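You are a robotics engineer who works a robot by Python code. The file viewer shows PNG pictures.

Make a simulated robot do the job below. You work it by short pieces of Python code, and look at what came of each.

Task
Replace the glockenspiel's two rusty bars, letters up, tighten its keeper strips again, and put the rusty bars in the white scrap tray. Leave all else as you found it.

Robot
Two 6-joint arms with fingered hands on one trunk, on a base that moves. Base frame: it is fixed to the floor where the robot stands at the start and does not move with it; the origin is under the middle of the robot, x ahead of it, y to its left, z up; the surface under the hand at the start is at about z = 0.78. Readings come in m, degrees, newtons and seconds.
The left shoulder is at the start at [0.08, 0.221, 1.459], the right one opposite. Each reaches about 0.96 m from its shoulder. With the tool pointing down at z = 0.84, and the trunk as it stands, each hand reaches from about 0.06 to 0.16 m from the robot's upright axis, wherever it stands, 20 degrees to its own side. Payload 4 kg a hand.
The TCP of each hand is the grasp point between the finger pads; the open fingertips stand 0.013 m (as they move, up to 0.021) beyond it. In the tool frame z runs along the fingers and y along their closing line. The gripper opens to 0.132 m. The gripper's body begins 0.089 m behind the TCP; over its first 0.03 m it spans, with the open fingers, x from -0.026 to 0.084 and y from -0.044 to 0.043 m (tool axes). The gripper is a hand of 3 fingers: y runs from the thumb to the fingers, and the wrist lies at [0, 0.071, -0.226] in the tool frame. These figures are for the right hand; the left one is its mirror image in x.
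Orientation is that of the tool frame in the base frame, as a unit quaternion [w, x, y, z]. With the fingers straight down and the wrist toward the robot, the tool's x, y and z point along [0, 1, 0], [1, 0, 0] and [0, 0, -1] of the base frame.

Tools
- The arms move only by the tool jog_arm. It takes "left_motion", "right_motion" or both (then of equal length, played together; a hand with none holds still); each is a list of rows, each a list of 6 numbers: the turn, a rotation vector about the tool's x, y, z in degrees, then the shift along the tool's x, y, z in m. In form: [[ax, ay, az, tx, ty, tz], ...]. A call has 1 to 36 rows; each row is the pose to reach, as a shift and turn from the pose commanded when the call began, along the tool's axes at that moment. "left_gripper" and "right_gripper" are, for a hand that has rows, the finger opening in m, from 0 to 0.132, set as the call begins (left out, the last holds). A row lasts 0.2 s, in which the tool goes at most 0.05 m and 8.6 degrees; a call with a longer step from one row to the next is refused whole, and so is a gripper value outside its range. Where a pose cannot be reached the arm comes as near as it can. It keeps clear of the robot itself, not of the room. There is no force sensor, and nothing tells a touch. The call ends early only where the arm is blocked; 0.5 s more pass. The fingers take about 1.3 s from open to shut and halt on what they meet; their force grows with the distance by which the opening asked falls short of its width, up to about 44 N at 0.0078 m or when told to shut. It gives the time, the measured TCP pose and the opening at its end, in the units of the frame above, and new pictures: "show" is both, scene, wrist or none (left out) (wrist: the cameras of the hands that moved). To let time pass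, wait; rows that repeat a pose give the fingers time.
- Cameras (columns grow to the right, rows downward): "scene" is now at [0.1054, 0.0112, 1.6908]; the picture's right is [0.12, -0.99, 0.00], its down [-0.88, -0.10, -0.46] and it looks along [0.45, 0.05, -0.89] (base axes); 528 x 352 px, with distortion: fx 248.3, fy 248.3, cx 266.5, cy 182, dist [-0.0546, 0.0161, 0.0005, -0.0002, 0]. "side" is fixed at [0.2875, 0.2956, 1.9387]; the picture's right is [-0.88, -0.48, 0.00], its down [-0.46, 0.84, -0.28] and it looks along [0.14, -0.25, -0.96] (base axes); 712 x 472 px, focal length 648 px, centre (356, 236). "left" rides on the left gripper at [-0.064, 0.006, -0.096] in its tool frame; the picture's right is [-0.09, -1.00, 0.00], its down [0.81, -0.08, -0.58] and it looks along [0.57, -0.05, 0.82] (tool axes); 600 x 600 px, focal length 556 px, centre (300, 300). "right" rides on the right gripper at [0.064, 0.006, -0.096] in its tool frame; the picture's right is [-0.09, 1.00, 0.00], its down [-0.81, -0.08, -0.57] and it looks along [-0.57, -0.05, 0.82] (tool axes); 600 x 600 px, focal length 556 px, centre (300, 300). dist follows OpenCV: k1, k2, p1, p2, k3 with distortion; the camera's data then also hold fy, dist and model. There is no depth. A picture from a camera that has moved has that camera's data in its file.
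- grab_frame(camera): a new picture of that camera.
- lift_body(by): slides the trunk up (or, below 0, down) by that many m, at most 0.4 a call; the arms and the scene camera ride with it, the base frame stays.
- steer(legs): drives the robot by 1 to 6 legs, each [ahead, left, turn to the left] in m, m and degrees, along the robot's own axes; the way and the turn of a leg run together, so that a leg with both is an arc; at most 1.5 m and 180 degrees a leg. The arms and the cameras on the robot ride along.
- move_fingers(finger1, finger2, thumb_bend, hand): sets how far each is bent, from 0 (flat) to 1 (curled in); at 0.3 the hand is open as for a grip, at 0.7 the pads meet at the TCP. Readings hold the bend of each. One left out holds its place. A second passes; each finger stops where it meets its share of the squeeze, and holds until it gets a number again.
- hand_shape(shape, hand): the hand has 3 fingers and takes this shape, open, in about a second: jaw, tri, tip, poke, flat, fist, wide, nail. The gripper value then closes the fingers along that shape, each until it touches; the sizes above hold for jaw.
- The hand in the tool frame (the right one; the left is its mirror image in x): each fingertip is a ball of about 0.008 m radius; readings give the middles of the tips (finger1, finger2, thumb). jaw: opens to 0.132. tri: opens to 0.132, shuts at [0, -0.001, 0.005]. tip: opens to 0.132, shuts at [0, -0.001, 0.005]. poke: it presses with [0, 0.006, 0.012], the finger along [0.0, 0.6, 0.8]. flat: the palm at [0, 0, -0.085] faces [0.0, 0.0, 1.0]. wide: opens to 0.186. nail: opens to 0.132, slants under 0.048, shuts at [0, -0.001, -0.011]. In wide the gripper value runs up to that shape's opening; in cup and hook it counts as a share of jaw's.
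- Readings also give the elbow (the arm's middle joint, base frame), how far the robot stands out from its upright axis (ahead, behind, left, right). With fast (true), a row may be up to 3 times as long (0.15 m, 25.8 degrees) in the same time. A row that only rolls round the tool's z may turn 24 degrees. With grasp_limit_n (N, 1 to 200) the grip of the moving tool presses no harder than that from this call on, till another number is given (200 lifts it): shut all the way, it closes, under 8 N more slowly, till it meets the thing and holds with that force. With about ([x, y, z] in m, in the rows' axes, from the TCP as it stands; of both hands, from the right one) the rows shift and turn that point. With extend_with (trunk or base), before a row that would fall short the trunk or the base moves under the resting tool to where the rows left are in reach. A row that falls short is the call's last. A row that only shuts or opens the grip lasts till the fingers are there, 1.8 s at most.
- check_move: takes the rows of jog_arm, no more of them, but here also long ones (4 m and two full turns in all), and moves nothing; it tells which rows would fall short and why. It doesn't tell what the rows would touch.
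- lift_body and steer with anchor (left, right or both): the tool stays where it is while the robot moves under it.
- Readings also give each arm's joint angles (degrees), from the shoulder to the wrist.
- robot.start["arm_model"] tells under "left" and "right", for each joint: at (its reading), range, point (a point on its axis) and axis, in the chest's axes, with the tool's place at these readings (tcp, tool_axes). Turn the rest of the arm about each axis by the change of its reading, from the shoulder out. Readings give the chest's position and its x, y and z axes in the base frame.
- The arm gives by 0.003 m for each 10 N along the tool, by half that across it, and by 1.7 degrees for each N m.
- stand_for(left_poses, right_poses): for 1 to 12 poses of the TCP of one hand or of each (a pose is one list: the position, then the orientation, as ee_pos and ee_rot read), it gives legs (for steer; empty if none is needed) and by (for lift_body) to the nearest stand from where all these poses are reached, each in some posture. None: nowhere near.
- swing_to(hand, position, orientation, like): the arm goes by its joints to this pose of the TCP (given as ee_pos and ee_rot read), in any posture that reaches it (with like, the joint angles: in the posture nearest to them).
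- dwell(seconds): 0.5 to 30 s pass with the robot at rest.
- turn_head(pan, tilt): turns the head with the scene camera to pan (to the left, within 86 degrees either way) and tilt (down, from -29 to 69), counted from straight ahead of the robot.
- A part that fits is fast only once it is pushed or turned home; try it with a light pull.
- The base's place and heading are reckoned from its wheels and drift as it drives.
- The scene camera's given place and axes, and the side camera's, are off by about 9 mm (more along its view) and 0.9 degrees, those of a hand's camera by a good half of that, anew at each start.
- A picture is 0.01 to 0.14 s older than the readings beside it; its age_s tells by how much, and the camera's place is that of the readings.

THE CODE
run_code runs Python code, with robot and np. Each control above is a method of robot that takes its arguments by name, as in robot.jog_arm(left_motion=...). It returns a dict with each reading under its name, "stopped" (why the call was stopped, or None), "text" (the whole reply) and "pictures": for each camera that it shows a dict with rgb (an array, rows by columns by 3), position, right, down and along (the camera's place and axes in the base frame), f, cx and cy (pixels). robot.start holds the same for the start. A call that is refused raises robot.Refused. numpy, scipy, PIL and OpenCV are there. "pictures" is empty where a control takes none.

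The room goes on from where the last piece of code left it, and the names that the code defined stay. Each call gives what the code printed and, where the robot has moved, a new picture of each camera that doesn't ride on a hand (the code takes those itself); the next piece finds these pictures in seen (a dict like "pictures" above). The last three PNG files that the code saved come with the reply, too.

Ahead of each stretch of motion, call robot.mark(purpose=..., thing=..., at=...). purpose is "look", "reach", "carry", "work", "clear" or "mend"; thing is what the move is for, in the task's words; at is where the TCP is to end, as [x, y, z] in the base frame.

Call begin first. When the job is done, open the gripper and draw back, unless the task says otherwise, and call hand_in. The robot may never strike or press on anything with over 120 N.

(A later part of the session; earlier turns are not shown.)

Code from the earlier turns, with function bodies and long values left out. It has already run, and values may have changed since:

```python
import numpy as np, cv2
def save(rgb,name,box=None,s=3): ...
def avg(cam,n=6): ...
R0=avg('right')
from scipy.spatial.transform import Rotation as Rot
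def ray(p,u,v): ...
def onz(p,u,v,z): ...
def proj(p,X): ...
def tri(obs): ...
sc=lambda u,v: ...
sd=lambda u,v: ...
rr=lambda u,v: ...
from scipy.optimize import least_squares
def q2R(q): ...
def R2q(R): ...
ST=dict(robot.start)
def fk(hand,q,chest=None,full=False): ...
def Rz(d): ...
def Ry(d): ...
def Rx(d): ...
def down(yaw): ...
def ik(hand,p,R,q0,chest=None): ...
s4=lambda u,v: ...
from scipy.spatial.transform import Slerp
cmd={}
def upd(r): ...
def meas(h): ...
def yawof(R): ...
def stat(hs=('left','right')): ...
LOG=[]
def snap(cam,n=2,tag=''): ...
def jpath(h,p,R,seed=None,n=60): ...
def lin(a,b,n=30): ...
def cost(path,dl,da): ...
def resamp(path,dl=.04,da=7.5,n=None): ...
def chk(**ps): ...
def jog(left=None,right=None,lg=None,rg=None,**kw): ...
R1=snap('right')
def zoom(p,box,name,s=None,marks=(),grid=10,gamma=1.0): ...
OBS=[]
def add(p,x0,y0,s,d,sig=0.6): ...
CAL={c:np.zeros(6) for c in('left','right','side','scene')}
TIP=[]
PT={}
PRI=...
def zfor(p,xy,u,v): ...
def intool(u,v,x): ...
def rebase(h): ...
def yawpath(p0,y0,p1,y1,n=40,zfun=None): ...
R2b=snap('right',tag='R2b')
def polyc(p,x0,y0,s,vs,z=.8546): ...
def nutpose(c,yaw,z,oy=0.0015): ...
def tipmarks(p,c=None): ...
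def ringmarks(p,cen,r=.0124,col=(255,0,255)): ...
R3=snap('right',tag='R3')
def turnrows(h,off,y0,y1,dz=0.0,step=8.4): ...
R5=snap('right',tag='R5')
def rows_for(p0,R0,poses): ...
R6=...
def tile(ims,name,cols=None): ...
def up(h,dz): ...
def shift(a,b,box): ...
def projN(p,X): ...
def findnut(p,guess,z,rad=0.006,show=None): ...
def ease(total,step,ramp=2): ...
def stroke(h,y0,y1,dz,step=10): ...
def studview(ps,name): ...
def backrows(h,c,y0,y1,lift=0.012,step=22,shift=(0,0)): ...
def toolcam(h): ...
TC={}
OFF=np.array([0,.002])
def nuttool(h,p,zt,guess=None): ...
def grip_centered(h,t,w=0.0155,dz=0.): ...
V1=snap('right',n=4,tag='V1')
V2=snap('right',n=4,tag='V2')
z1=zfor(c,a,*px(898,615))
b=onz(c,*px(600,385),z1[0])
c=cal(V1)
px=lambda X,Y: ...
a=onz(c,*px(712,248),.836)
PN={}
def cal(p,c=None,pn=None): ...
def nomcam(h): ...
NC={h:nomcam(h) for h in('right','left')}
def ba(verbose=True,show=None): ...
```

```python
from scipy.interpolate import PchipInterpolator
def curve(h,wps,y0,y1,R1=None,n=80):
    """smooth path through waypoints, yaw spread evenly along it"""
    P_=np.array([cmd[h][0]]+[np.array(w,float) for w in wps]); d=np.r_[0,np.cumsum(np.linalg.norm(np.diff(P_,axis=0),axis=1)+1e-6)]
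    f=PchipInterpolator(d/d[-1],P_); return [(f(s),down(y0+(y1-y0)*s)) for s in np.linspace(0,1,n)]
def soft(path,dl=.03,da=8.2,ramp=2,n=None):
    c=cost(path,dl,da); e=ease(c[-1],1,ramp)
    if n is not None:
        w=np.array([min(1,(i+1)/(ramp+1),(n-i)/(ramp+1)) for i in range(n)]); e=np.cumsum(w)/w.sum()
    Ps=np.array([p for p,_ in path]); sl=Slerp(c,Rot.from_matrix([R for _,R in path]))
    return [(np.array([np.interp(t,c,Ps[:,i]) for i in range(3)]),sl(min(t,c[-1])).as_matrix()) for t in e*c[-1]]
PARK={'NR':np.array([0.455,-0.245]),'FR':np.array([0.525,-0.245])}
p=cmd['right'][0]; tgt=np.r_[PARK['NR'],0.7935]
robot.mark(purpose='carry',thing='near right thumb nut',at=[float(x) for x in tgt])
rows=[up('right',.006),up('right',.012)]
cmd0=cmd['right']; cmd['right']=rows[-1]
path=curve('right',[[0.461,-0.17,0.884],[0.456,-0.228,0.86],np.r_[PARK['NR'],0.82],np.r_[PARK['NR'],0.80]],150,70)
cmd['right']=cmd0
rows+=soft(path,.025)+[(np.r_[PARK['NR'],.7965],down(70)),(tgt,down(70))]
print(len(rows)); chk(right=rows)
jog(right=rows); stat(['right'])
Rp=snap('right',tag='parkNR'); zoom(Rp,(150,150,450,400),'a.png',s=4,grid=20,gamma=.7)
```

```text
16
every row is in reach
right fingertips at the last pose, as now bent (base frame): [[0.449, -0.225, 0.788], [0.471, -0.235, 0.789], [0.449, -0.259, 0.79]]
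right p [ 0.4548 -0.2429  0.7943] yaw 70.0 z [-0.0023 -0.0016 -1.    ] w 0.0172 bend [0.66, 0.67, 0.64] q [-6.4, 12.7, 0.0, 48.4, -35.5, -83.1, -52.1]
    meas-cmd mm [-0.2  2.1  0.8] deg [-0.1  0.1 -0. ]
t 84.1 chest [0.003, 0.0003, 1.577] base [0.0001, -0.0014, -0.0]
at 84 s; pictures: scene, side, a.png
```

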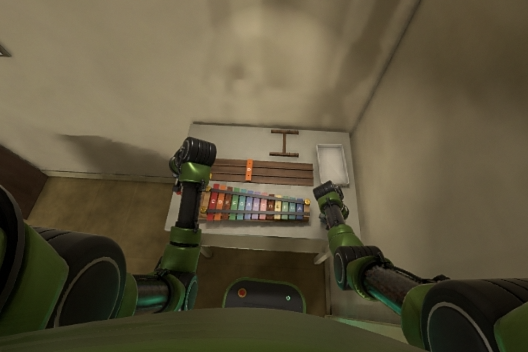

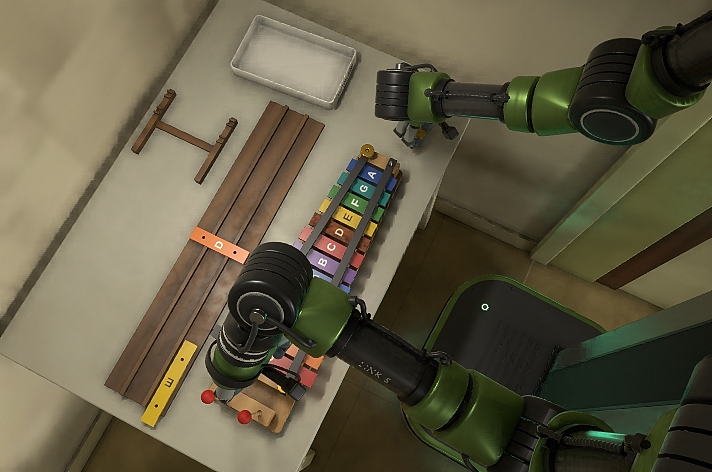

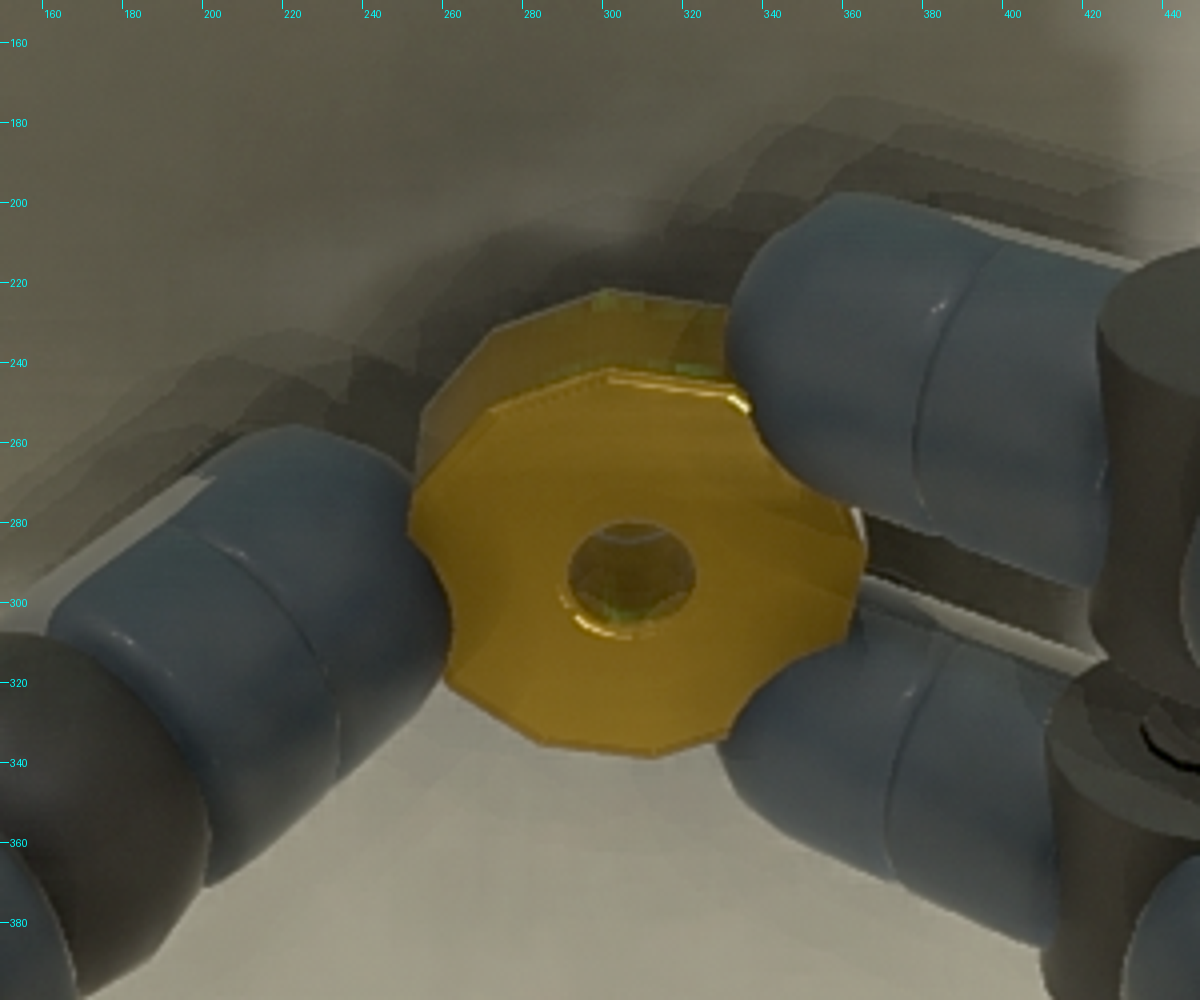

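```python
robot.mark(purpose='clear',thing='near right thumb nut',at=[float(x) for x in cmd['right'][0]])
jog(right=[cmd['right']]*2,rg=.035); stat(['right'])
Rq=snap('right',tag='parkNR2'); print(nuttool('right',Rp,.001),nuttool('right',Rq,.001))
studview([Rp,Rq],'a.png')
```

```text
right p [ 0.4548 -0.243   0.794 ] yaw 70.0 z [-0.0003 -0.002  -1.    ] w 0.0307 bend [0.62, 0.62, 0.61] q [-6.4, 12.7, 0.0, 48.3, -35.5, -83.0, -52.1]
    meas-cmd mm [-0.2  2.   0.5] deg [-0.1  0.  -0. ]
t 85.9 chest [0.003, 0.0002, 1.577] base [0.0001, -0.0014, -0.0]
(array([0.0011, 0.001 , 0.001 ]), array([307.3085, 292.9393]), np.float64(0.7369978400807182)) (array([0.0008, 0.0018, 0.001 ]), array([310.8758, 293.8244]), np.float64(0.7719401176025042))
at 86 s; pictures: scene, side, a.png
```

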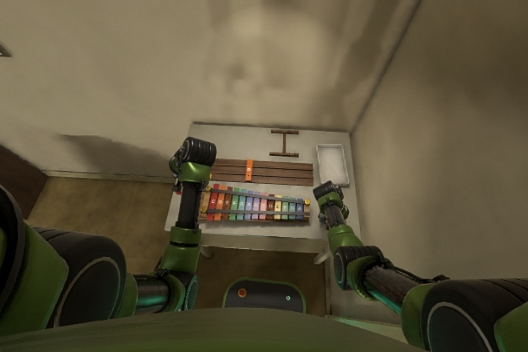

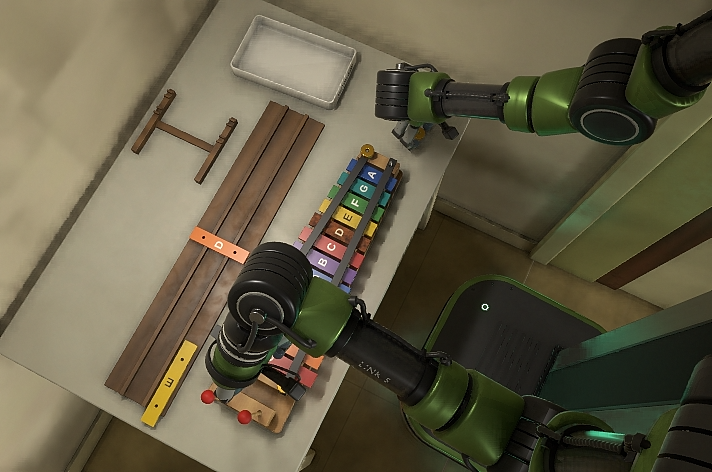

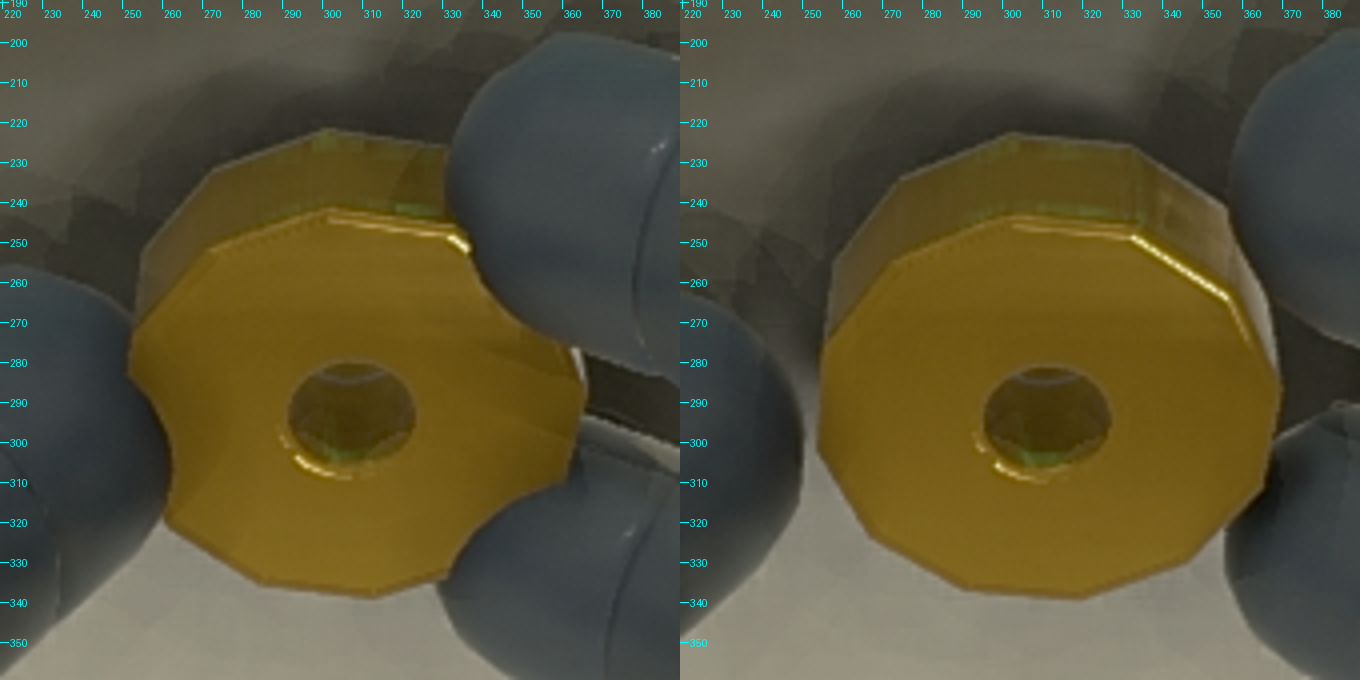

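```python
NUT={'NR':np.array([0.4623,-0.1368,0.8564]),'FR':np.array([0.5096,-0.1356,0.8564])}
PARK['NR']=(cmd['right'][0]+cmd['right'][1]@np.array([.0008,.0018,0]))[:2]
g=nutpose(NUT['FR'],-20,0.858,.002)
robot.mark(purpose='reach',thing='far right thumb nut',at=[float(x) for x in g[0]])
p=cmd['right'][0]
path=curve('right',[p+[0,0,.03],[0.47,-0.225,0.865],[0.495,-0.17,0.885],g[0]+[0,0,.018],g[0]+[0,0,.008]],70,-20)
rows=soft(path,.025)+[(g[0]+[0,0,.002],g[1]),g,g]
print(len(rows)); r=chk(right=rows)
if 'every' in r['text']:
    jog(right=rows); stat(['right'])
    Ra=snap('right',tag='FR1a'); print(nuttool('right',Ra,.0016))
    zoom(Ra,(0,0,600,600),'a.png',s=2,grid=50,gamma=.7)
```

```text
16
every row is in reach
right fingertips at the last pose, as now bent (base frame): [[0.533, -0.129, 0.854], [0.524, -0.151, 0.854], [0.487, -0.125, 0.855]]
right p [ 0.5079 -0.1324  0.8574] yaw -20.0 z [ 0.0023 -0.0033 -1.    ] w 0.034 bend [0.59, 0.59, 0.6] q [-7.5, 25.6, 0.0, 41.1, 17.6, -102.5, 25.9]
    meas-cmd mm [ 0.2  2.5 -0.6] deg [-0.2 -0.1 -0. ]
t 89.5 chest [0.0032, 0.0007, 1.5761] base [0.0001, -0.0014, -0.0]
(array([-0.0027,  0.0028,  0.0016]), array([316.8474, 305.3586]), np.float64(0.9935466510470791))
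at 90 s; pictures: scene, side, a.png
```

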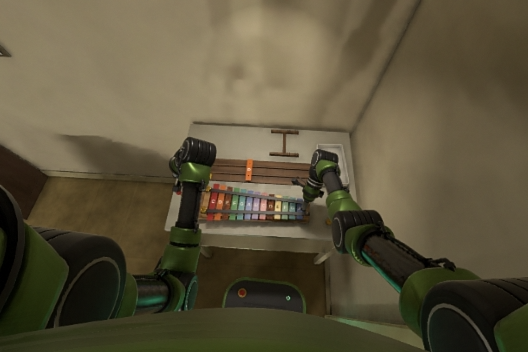

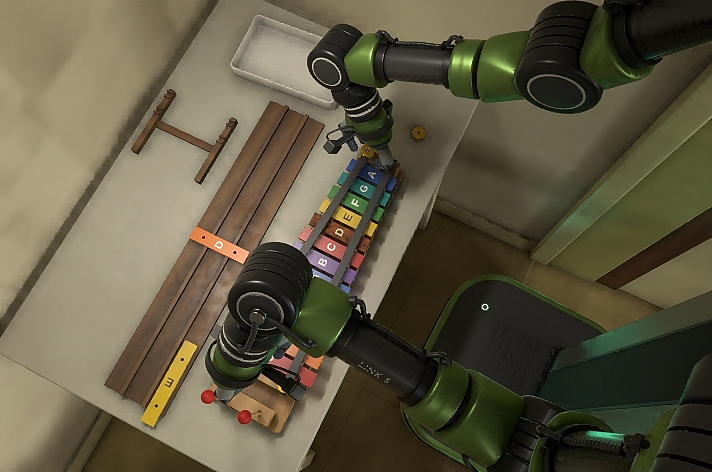

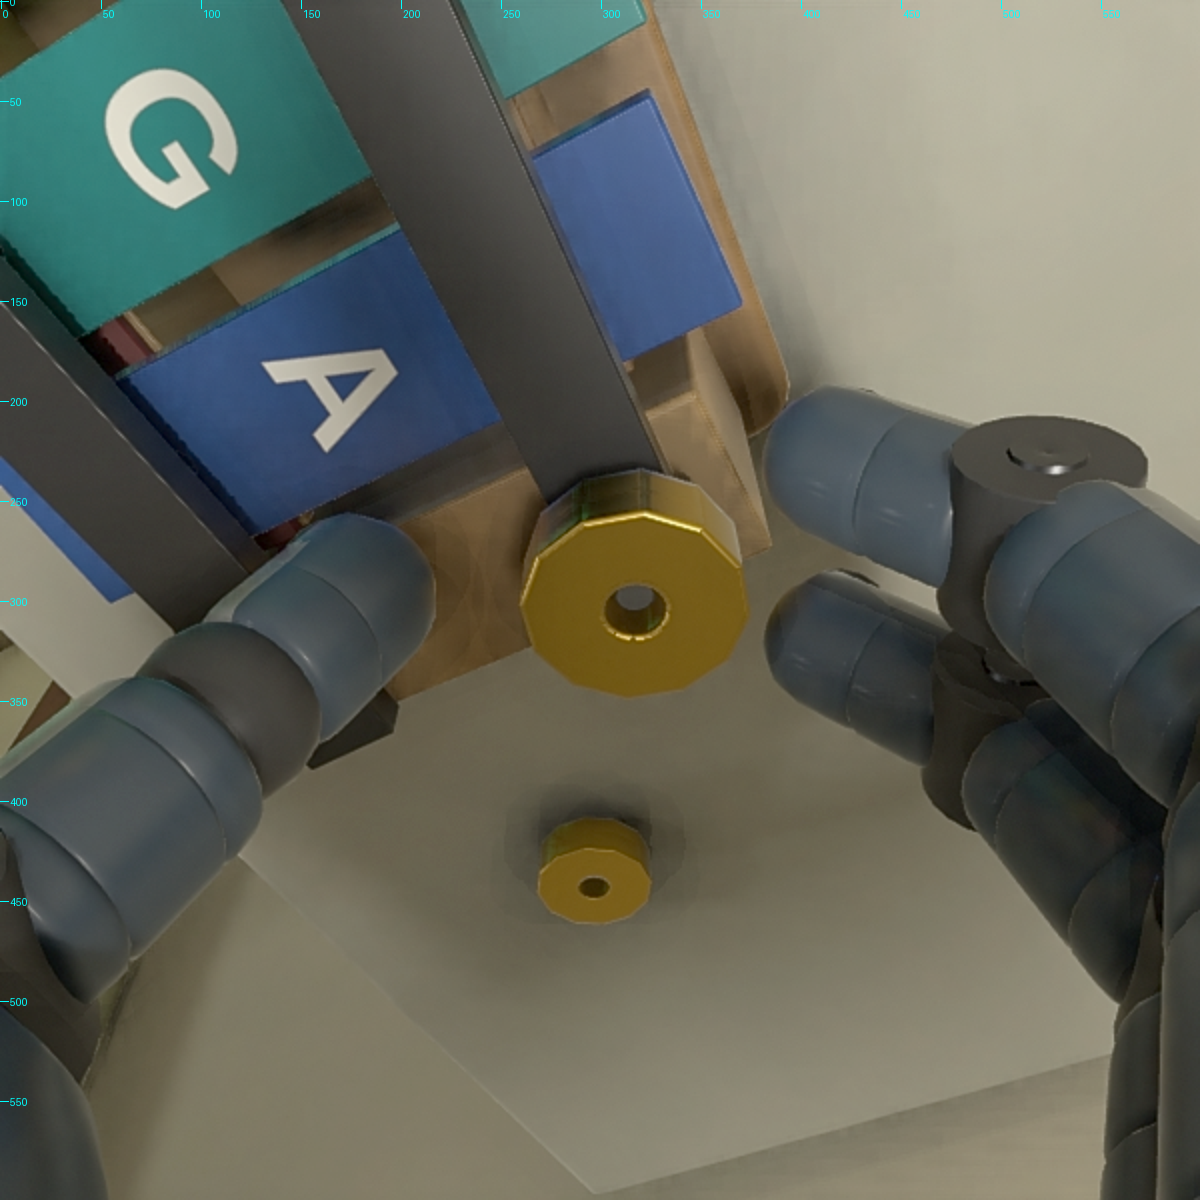

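```python
def regrip(h,zt=.0012,gain=.65,w=.0155,tag=''):
    p=snap(h,tag=tag+'a'); t,uv,s=nuttool(h,p,zt)
    e=t[:2]-OFF; assert s>.55 and np.linalg.norm(e)<.006,(t,s)
    pp,R=cmd[h]; g=(pp+R@np.r_[e*gain,0],R)
    jog(**{h:[g,g,g],h[0]+'g':w})
    q=snap(h,tag=tag+'b'); t2=nuttool(h,q,zt)[0]
    print(tag,'seen',np.round(t[:2]*1000,1),'-> held',np.round(t2[:2]*1000,1),'w',ST[h+'_grip_width'],'centre',g[0]+R@np.r_[OFF,0])
    return p,q
def turn(h,y0,y1,dz,tag='',step=8.5):
    step=max(step,abs(y1-y0)/36+.01)
    jog(**{h:turnrows(h,OFF,y0,y1,dz,step)}); q=snap(h,tag=tag+'c'); t=nuttool(h,q,.0012)[0]
    print(tag,'turned',y1-y0,'held',np.round(t[:2]*1000,1),'tips y',np.array(ST[h+'_fingertips'])[:,1]*1000,'t',ST['time'])
    return q
def centre(h): p,R=cmd[h]; return p+R@np.r_[OFF,0]
def rewind(h,c,z,y0,y1,lift=.007,w=.034,shift=(0,0),step=21):
    g=nutpose(c,y1,z,OFF[1]); rows=backrows(h,g[0],y0,y1,lift,step,np.array(shift))
    jog(**{h:rows+[rows[-1]],h[0]+'g':w})
robot.mark(purpose='work',thing='far right thumb nut',at=[float(x) for x in cmd['right'][0]])
a,b=regrip('right',.0016,tag='FR1')
c1=turn('right',-20,180,.0005,'FR1'); cen=centre('right'); tot=200
rewind('right',cen,0.8575+tot/360e3,180,-155)
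a2,b2=regrip('right',tag='FR2')
c2=turn('right',-155,180,.001,'FR2'); tot+=335
studview([b,c1,b2,c2],'a.png')
```

```text
FR1 seen [-2.7  2.8] -> held [-1.2  2.1] w 0.0177 centre [ 0.5095 -0.1375  0.858 ]
FR1 turned 200 held [-0.3  1.7] tips y [ 14.8  15.7 -16.3] t 96.7
FR2 seen [0.6 1.2] -> held [-1.5  1.5] w 0.0192 centre [ 0.5101 -0.1376  0.8581]
FR2 turned 335 held [-0.6  2. ] tips y [ 14.6  13.5 -15.7] t 112.2
at 112 s; pictures: scene, side, a.png
```

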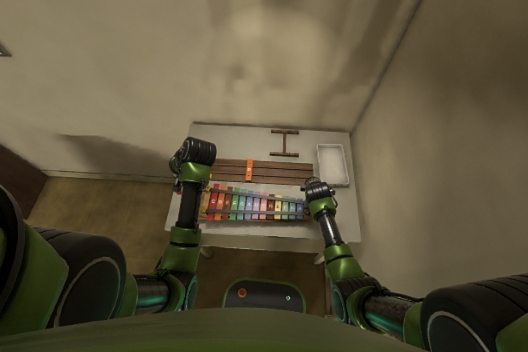

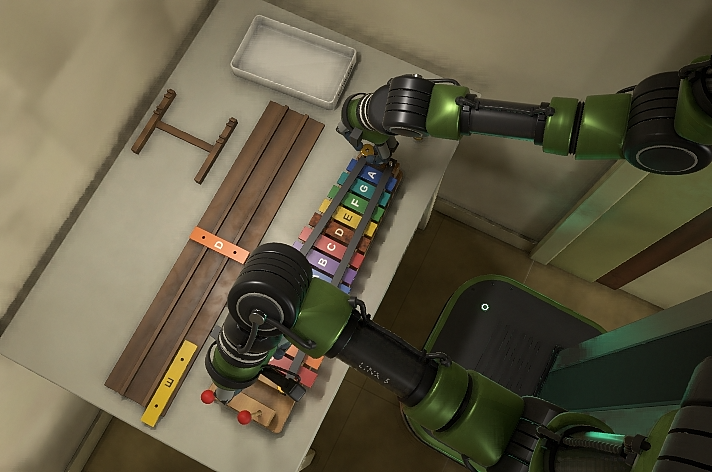

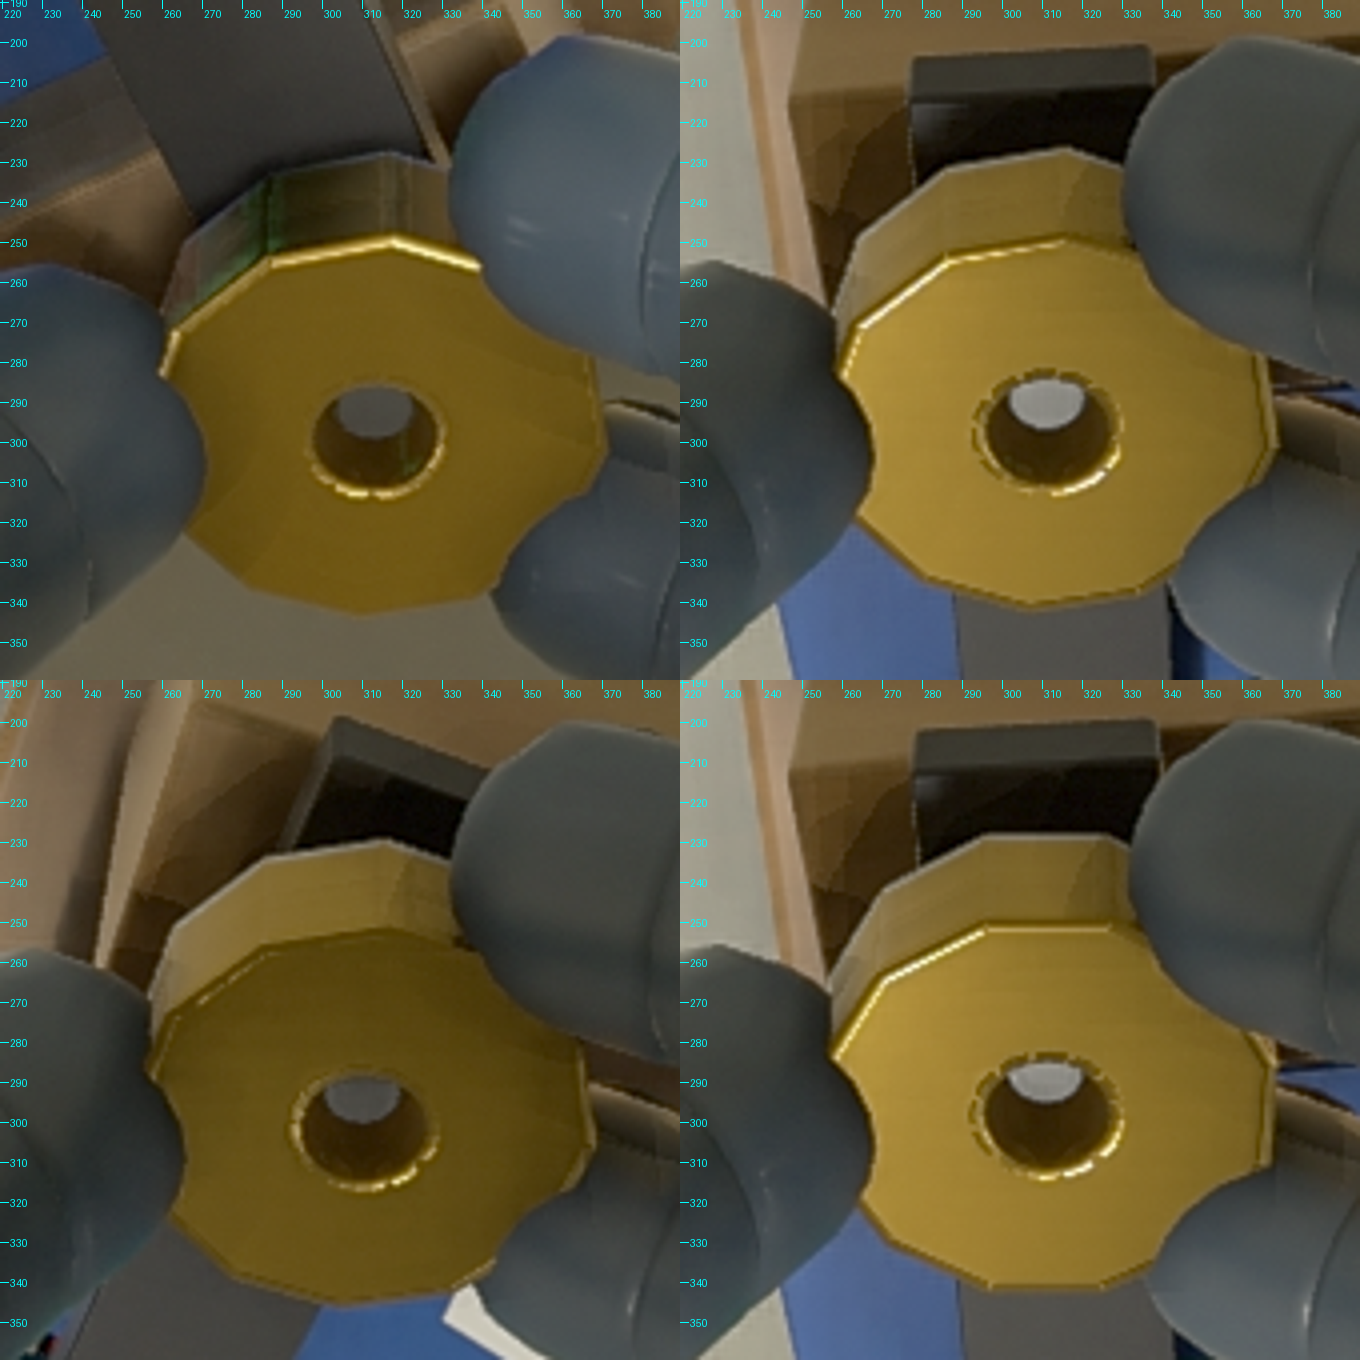

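```python
out=[]
for k in(3,4):
    cen=centre('right'); rewind('right',cen,0.8575+tot/360e3,180,-155)
    a,b=regrip('right',w=.015,tag='FR%d'%k)
    out.append(turn('right',-155,180,.001,'FR%d'%k)); tot+=335
cen=centre('right'); rewind('right',cen,0.8572+tot/360e3,180,-155)
a,b=regrip('right',w=.015,tag='FR5')
c=turn('right',-155,-45,.0025,'FR5'); tot+=110; print(tot)
studview(out+[b,c],'a.png')
```

```text
FR3 seen [-1.2  1.5] -> held [-2.1  1.3] w 0.0187 centre [ 0.5101 -0.1368  0.859 ]
FR3 turned 335 held [-1.   1.8] tips y [ 14.7  14.  -15.8] t 127.4
FR4 seen [-0.8  2.2] -> held [-0.2  1.7] w 0.0212 centre [ 0.5098 -0.1363  0.8599]
FR4 turned 335 held [1.7 1.9] tips y [ 15.7  12.5 -15.4] t 142.3
FR5 seen [-0.8  2.3] -> held [-1.3  1.8] w 0.0189 centre [ 0.5094 -0.1359  0.8605]
FR5 turned 110 held [-0.8  1.6] tips y [ 14.2  14.1 -15.1] t 153.5
1315
at 153 s; pictures: scene, side, a.png
```

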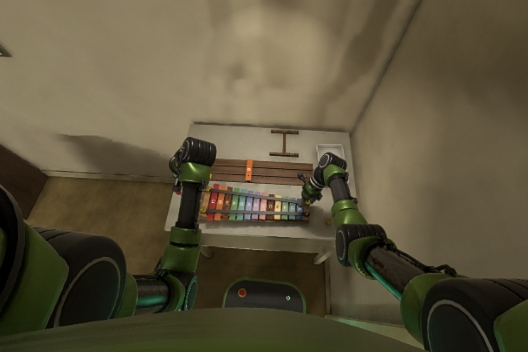

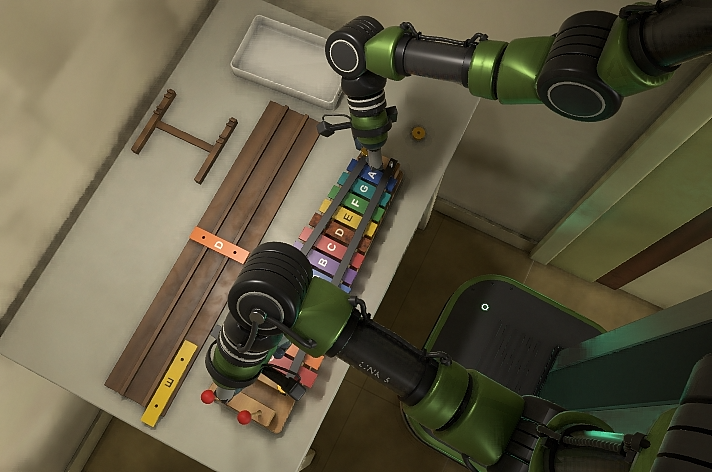

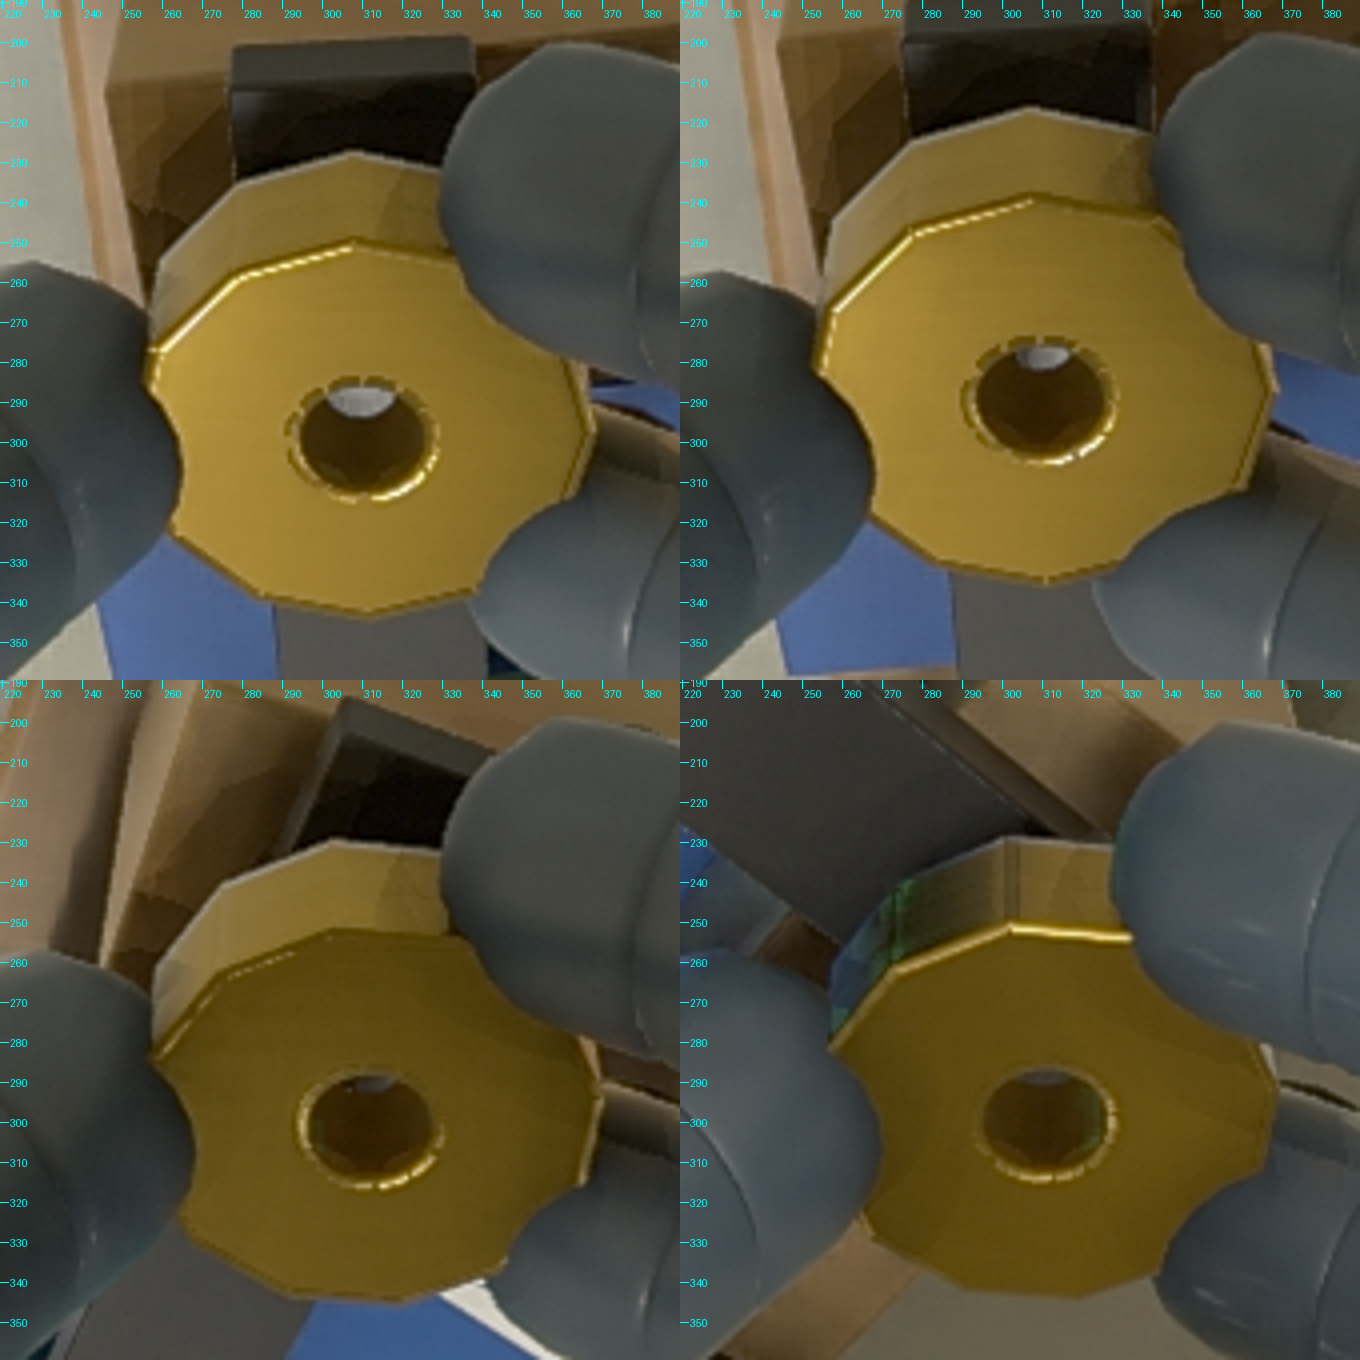

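```python
c=turn('right',-45,150,.0005,'FR5'); tot+=195
jog(right=[up('right',.002),up('right',.004),up('right',.004)]); stat(['right'])
d=snap('right',tag='FR5d')
tile([zoom(p,(180,130,420,400),None,s=3,grid=20,gamma=.7) for p in(c,d)],'a.png')
```

```text
FR5 turned 195 held [-0.5  2. ] tips y [ 15.   15.  -15.4] t 158.6
right p [ 0.5105 -0.134   0.8678] yaw 149.8 z [-0.0027  0.0007 -1.    ] w 0.0177 bend [0.66, 0.66, 0.65] q [-18.2, 3.7, 0.0, 73.8, -36.1, -54.3, -116.3]
    meas-cmd mm [-0.6  2.9  0.3] deg [ 0.   0.2 -0.2]
t 160.3 chest [0.0041, 0.0004, 1.5768] base [0.0001, -0.0014, -0.0]
at 160 s; pictures: scene, side, a.png
```

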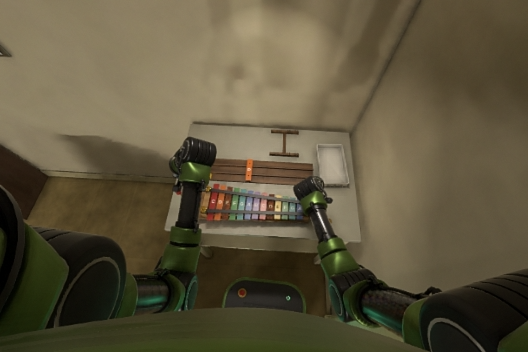

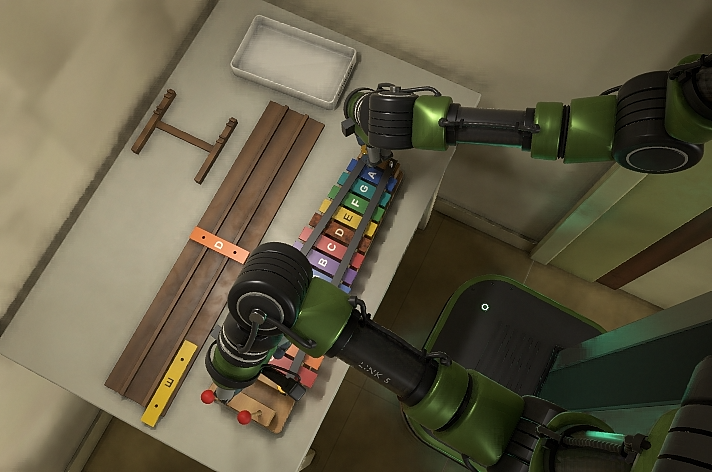

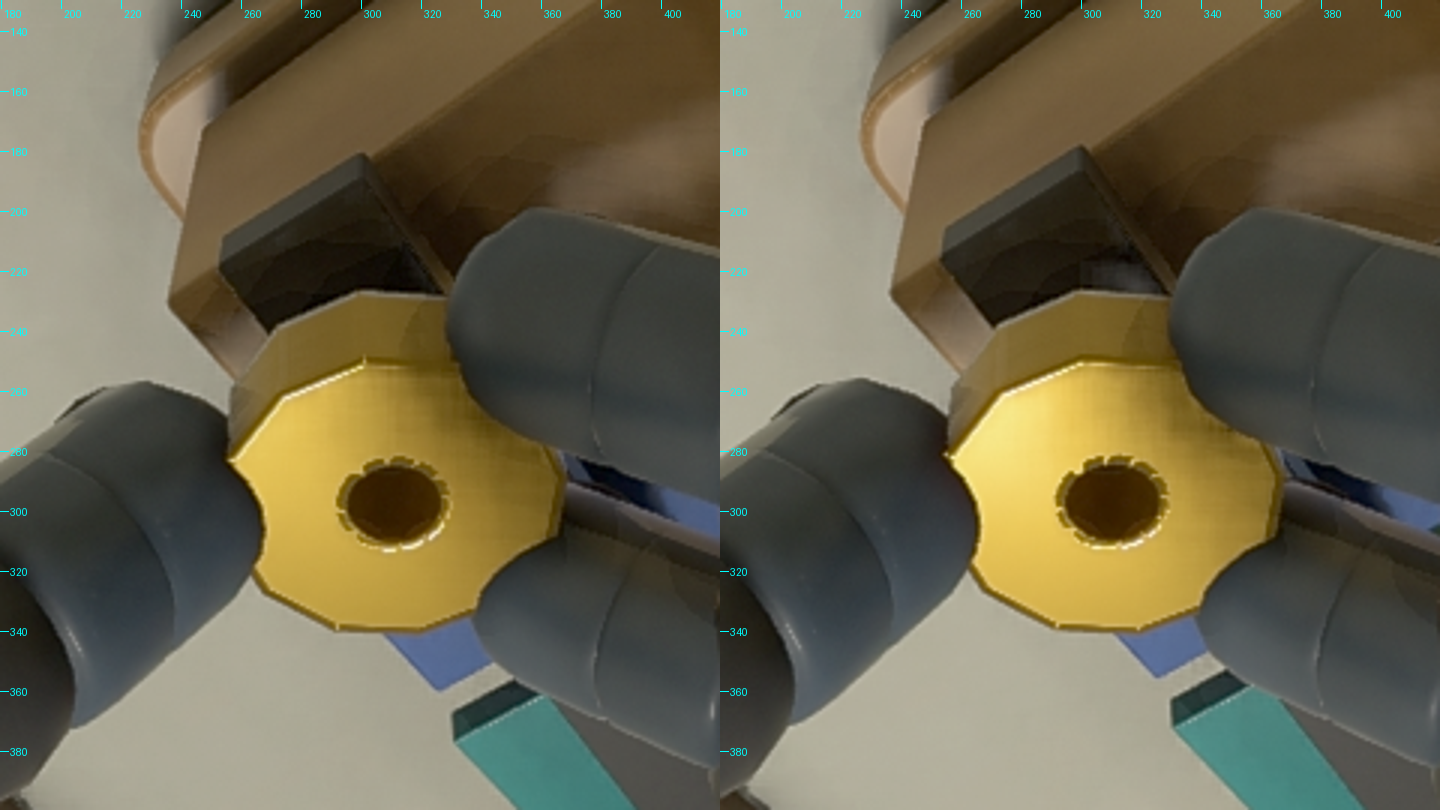

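```python
robot.mark(purpose='carry',thing='far right thumb nut',at=[0.525,-0.245,0.7945])
jog(right=[up('right',.003),up('right',.007),up('right',.011)]); stat(['right'])
e=snap('right',tag='FR5e')
tile([zoom(p,(180,100,420,400),None,s=3,grid=20,gamma=.7) for p in(d,e)],'a.png')
```

```text
right p [ 0.5101 -0.1348  0.8771] yaw 149.8 z [-0.0027  0.0007 -1.    ] w 0.0184 bend [0.66, 0.66, 0.65] q [-18.2, 3.1, 0.0, 76.4, -35.4, -56.0, -117.7]
    meas-cmd mm [-1.   2.1 -1.4] deg [ 0.   0.2 -0.2]
t 161.5 chest [0.0042, 0.0004, 1.5768] base [0.0001, -0.0014, -0.0]
at 162 s; pictures: scene, side, a.png
```

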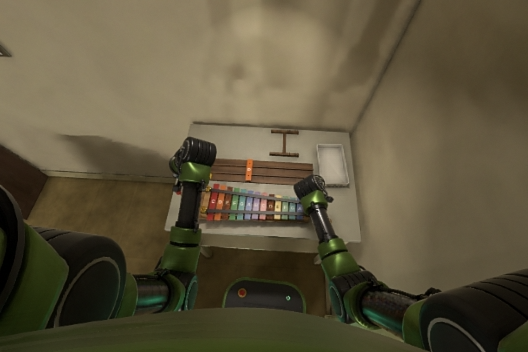

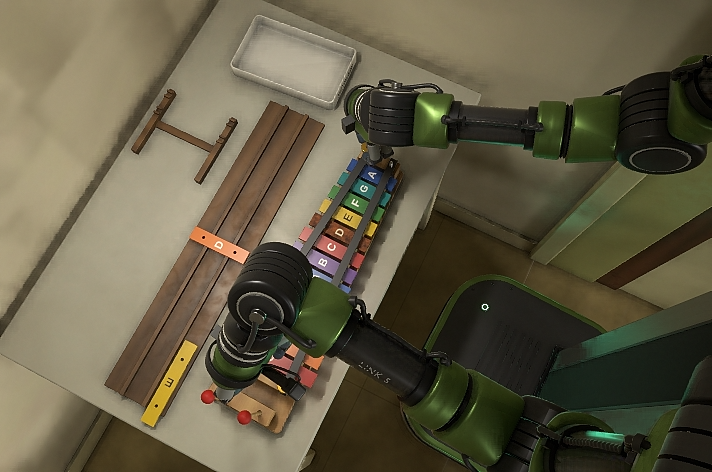

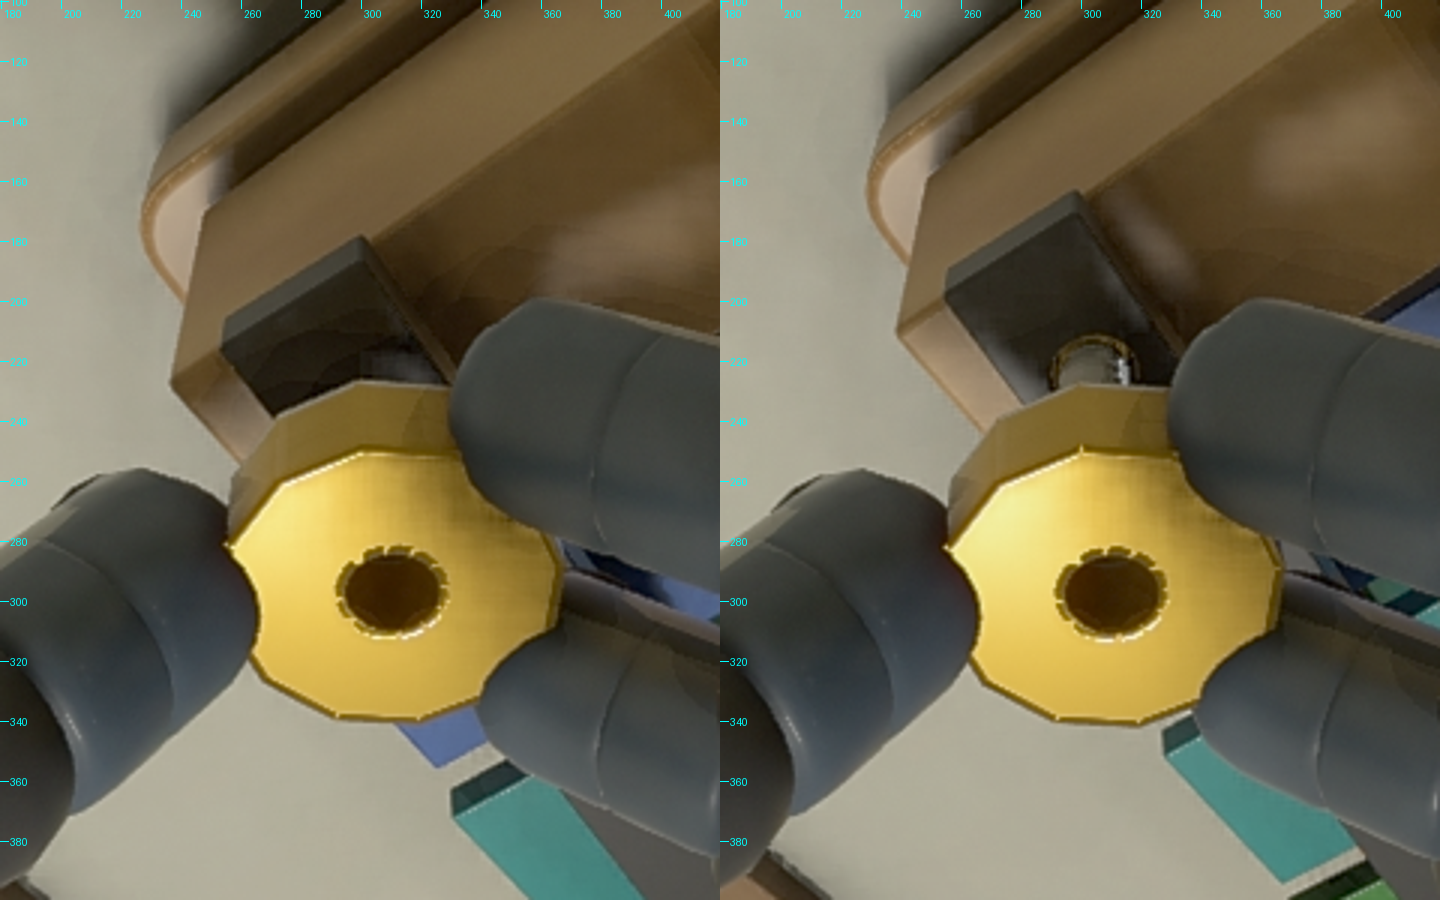

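```python
tgt=np.r_[PARK['FR'],0.7945]
path=curve('right',[[0.512,-0.16,0.886],[0.523,-0.228,0.862],np.r_[PARK['FR'],0.82],np.r_[PARK['FR'],0.80]],150,160)
rows=soft(path,.025)+[(np.r_[PARK['FR'],.7965],down(160)),(tgt,down(160))]
jog(right=rows); stat(['right'])
Rp=snap('right',tag='parkFR')
robot.mark(purpose='clear',thing='far right thumb nut',at=[0.525,-0.245,0.85])
jog(right=[cmd['right'],cmd['right'],up('right',.002),up('right',.006),up('right',.015),up('right',.035),up('right',.055),up('right',.07)],rg=.035)
Rq=snap('right',tag='parkFR2'); stat(['right'])
PARK['FR']=(cmd['right'][0]+cmd['right'][1]@np.array([-.0005,.002,0]))[:2]
zoom(Rq,(0,0,600,600),'a.png',s=2,grid=50,gamma=.7)
Ld=snap('left',tag='Ld2'); S12=snap('side',n=4)
zoom(Ld,(0,0,600,600),'b.png',s=2,grid=50)
```

```text
right p [ 0.5247 -0.2434  0.795 ] yaw 160.2 z [ 0.  0. -1.] w 0.0187 bend [0.66, 0.66, 0.65] q [-0.2, 7.8, 0.0, 55.3, -28.4, -27.6, -138.8]
    meas-cmd mm [-0.3  1.6  0.5] deg [0.  0.  0.2]
t 164.1 chest [0.0043, -0.0, 1.5768] base [0.0001, -0.0014, -0.0]
right p [ 0.5255 -0.2444  0.8643] yaw 160.2 z [ 0.0033  0.0023 -1.    ] w 0.0342 bend [0.6, 0.6, 0.6] q [0.0, 2.0, 0.0, 75.3, -19.6, -40.5, -149.4]
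    meas-cmd mm [ 0.5  0.6 -0.2] deg [ 0.1 -0.2  0.2]
t 167.0 chest [0.0039, -0.0, 1.5768] base [0.0001, -0.0014, -0.0]
at 167 s; pictures: scene, side, a.png, b.png
```

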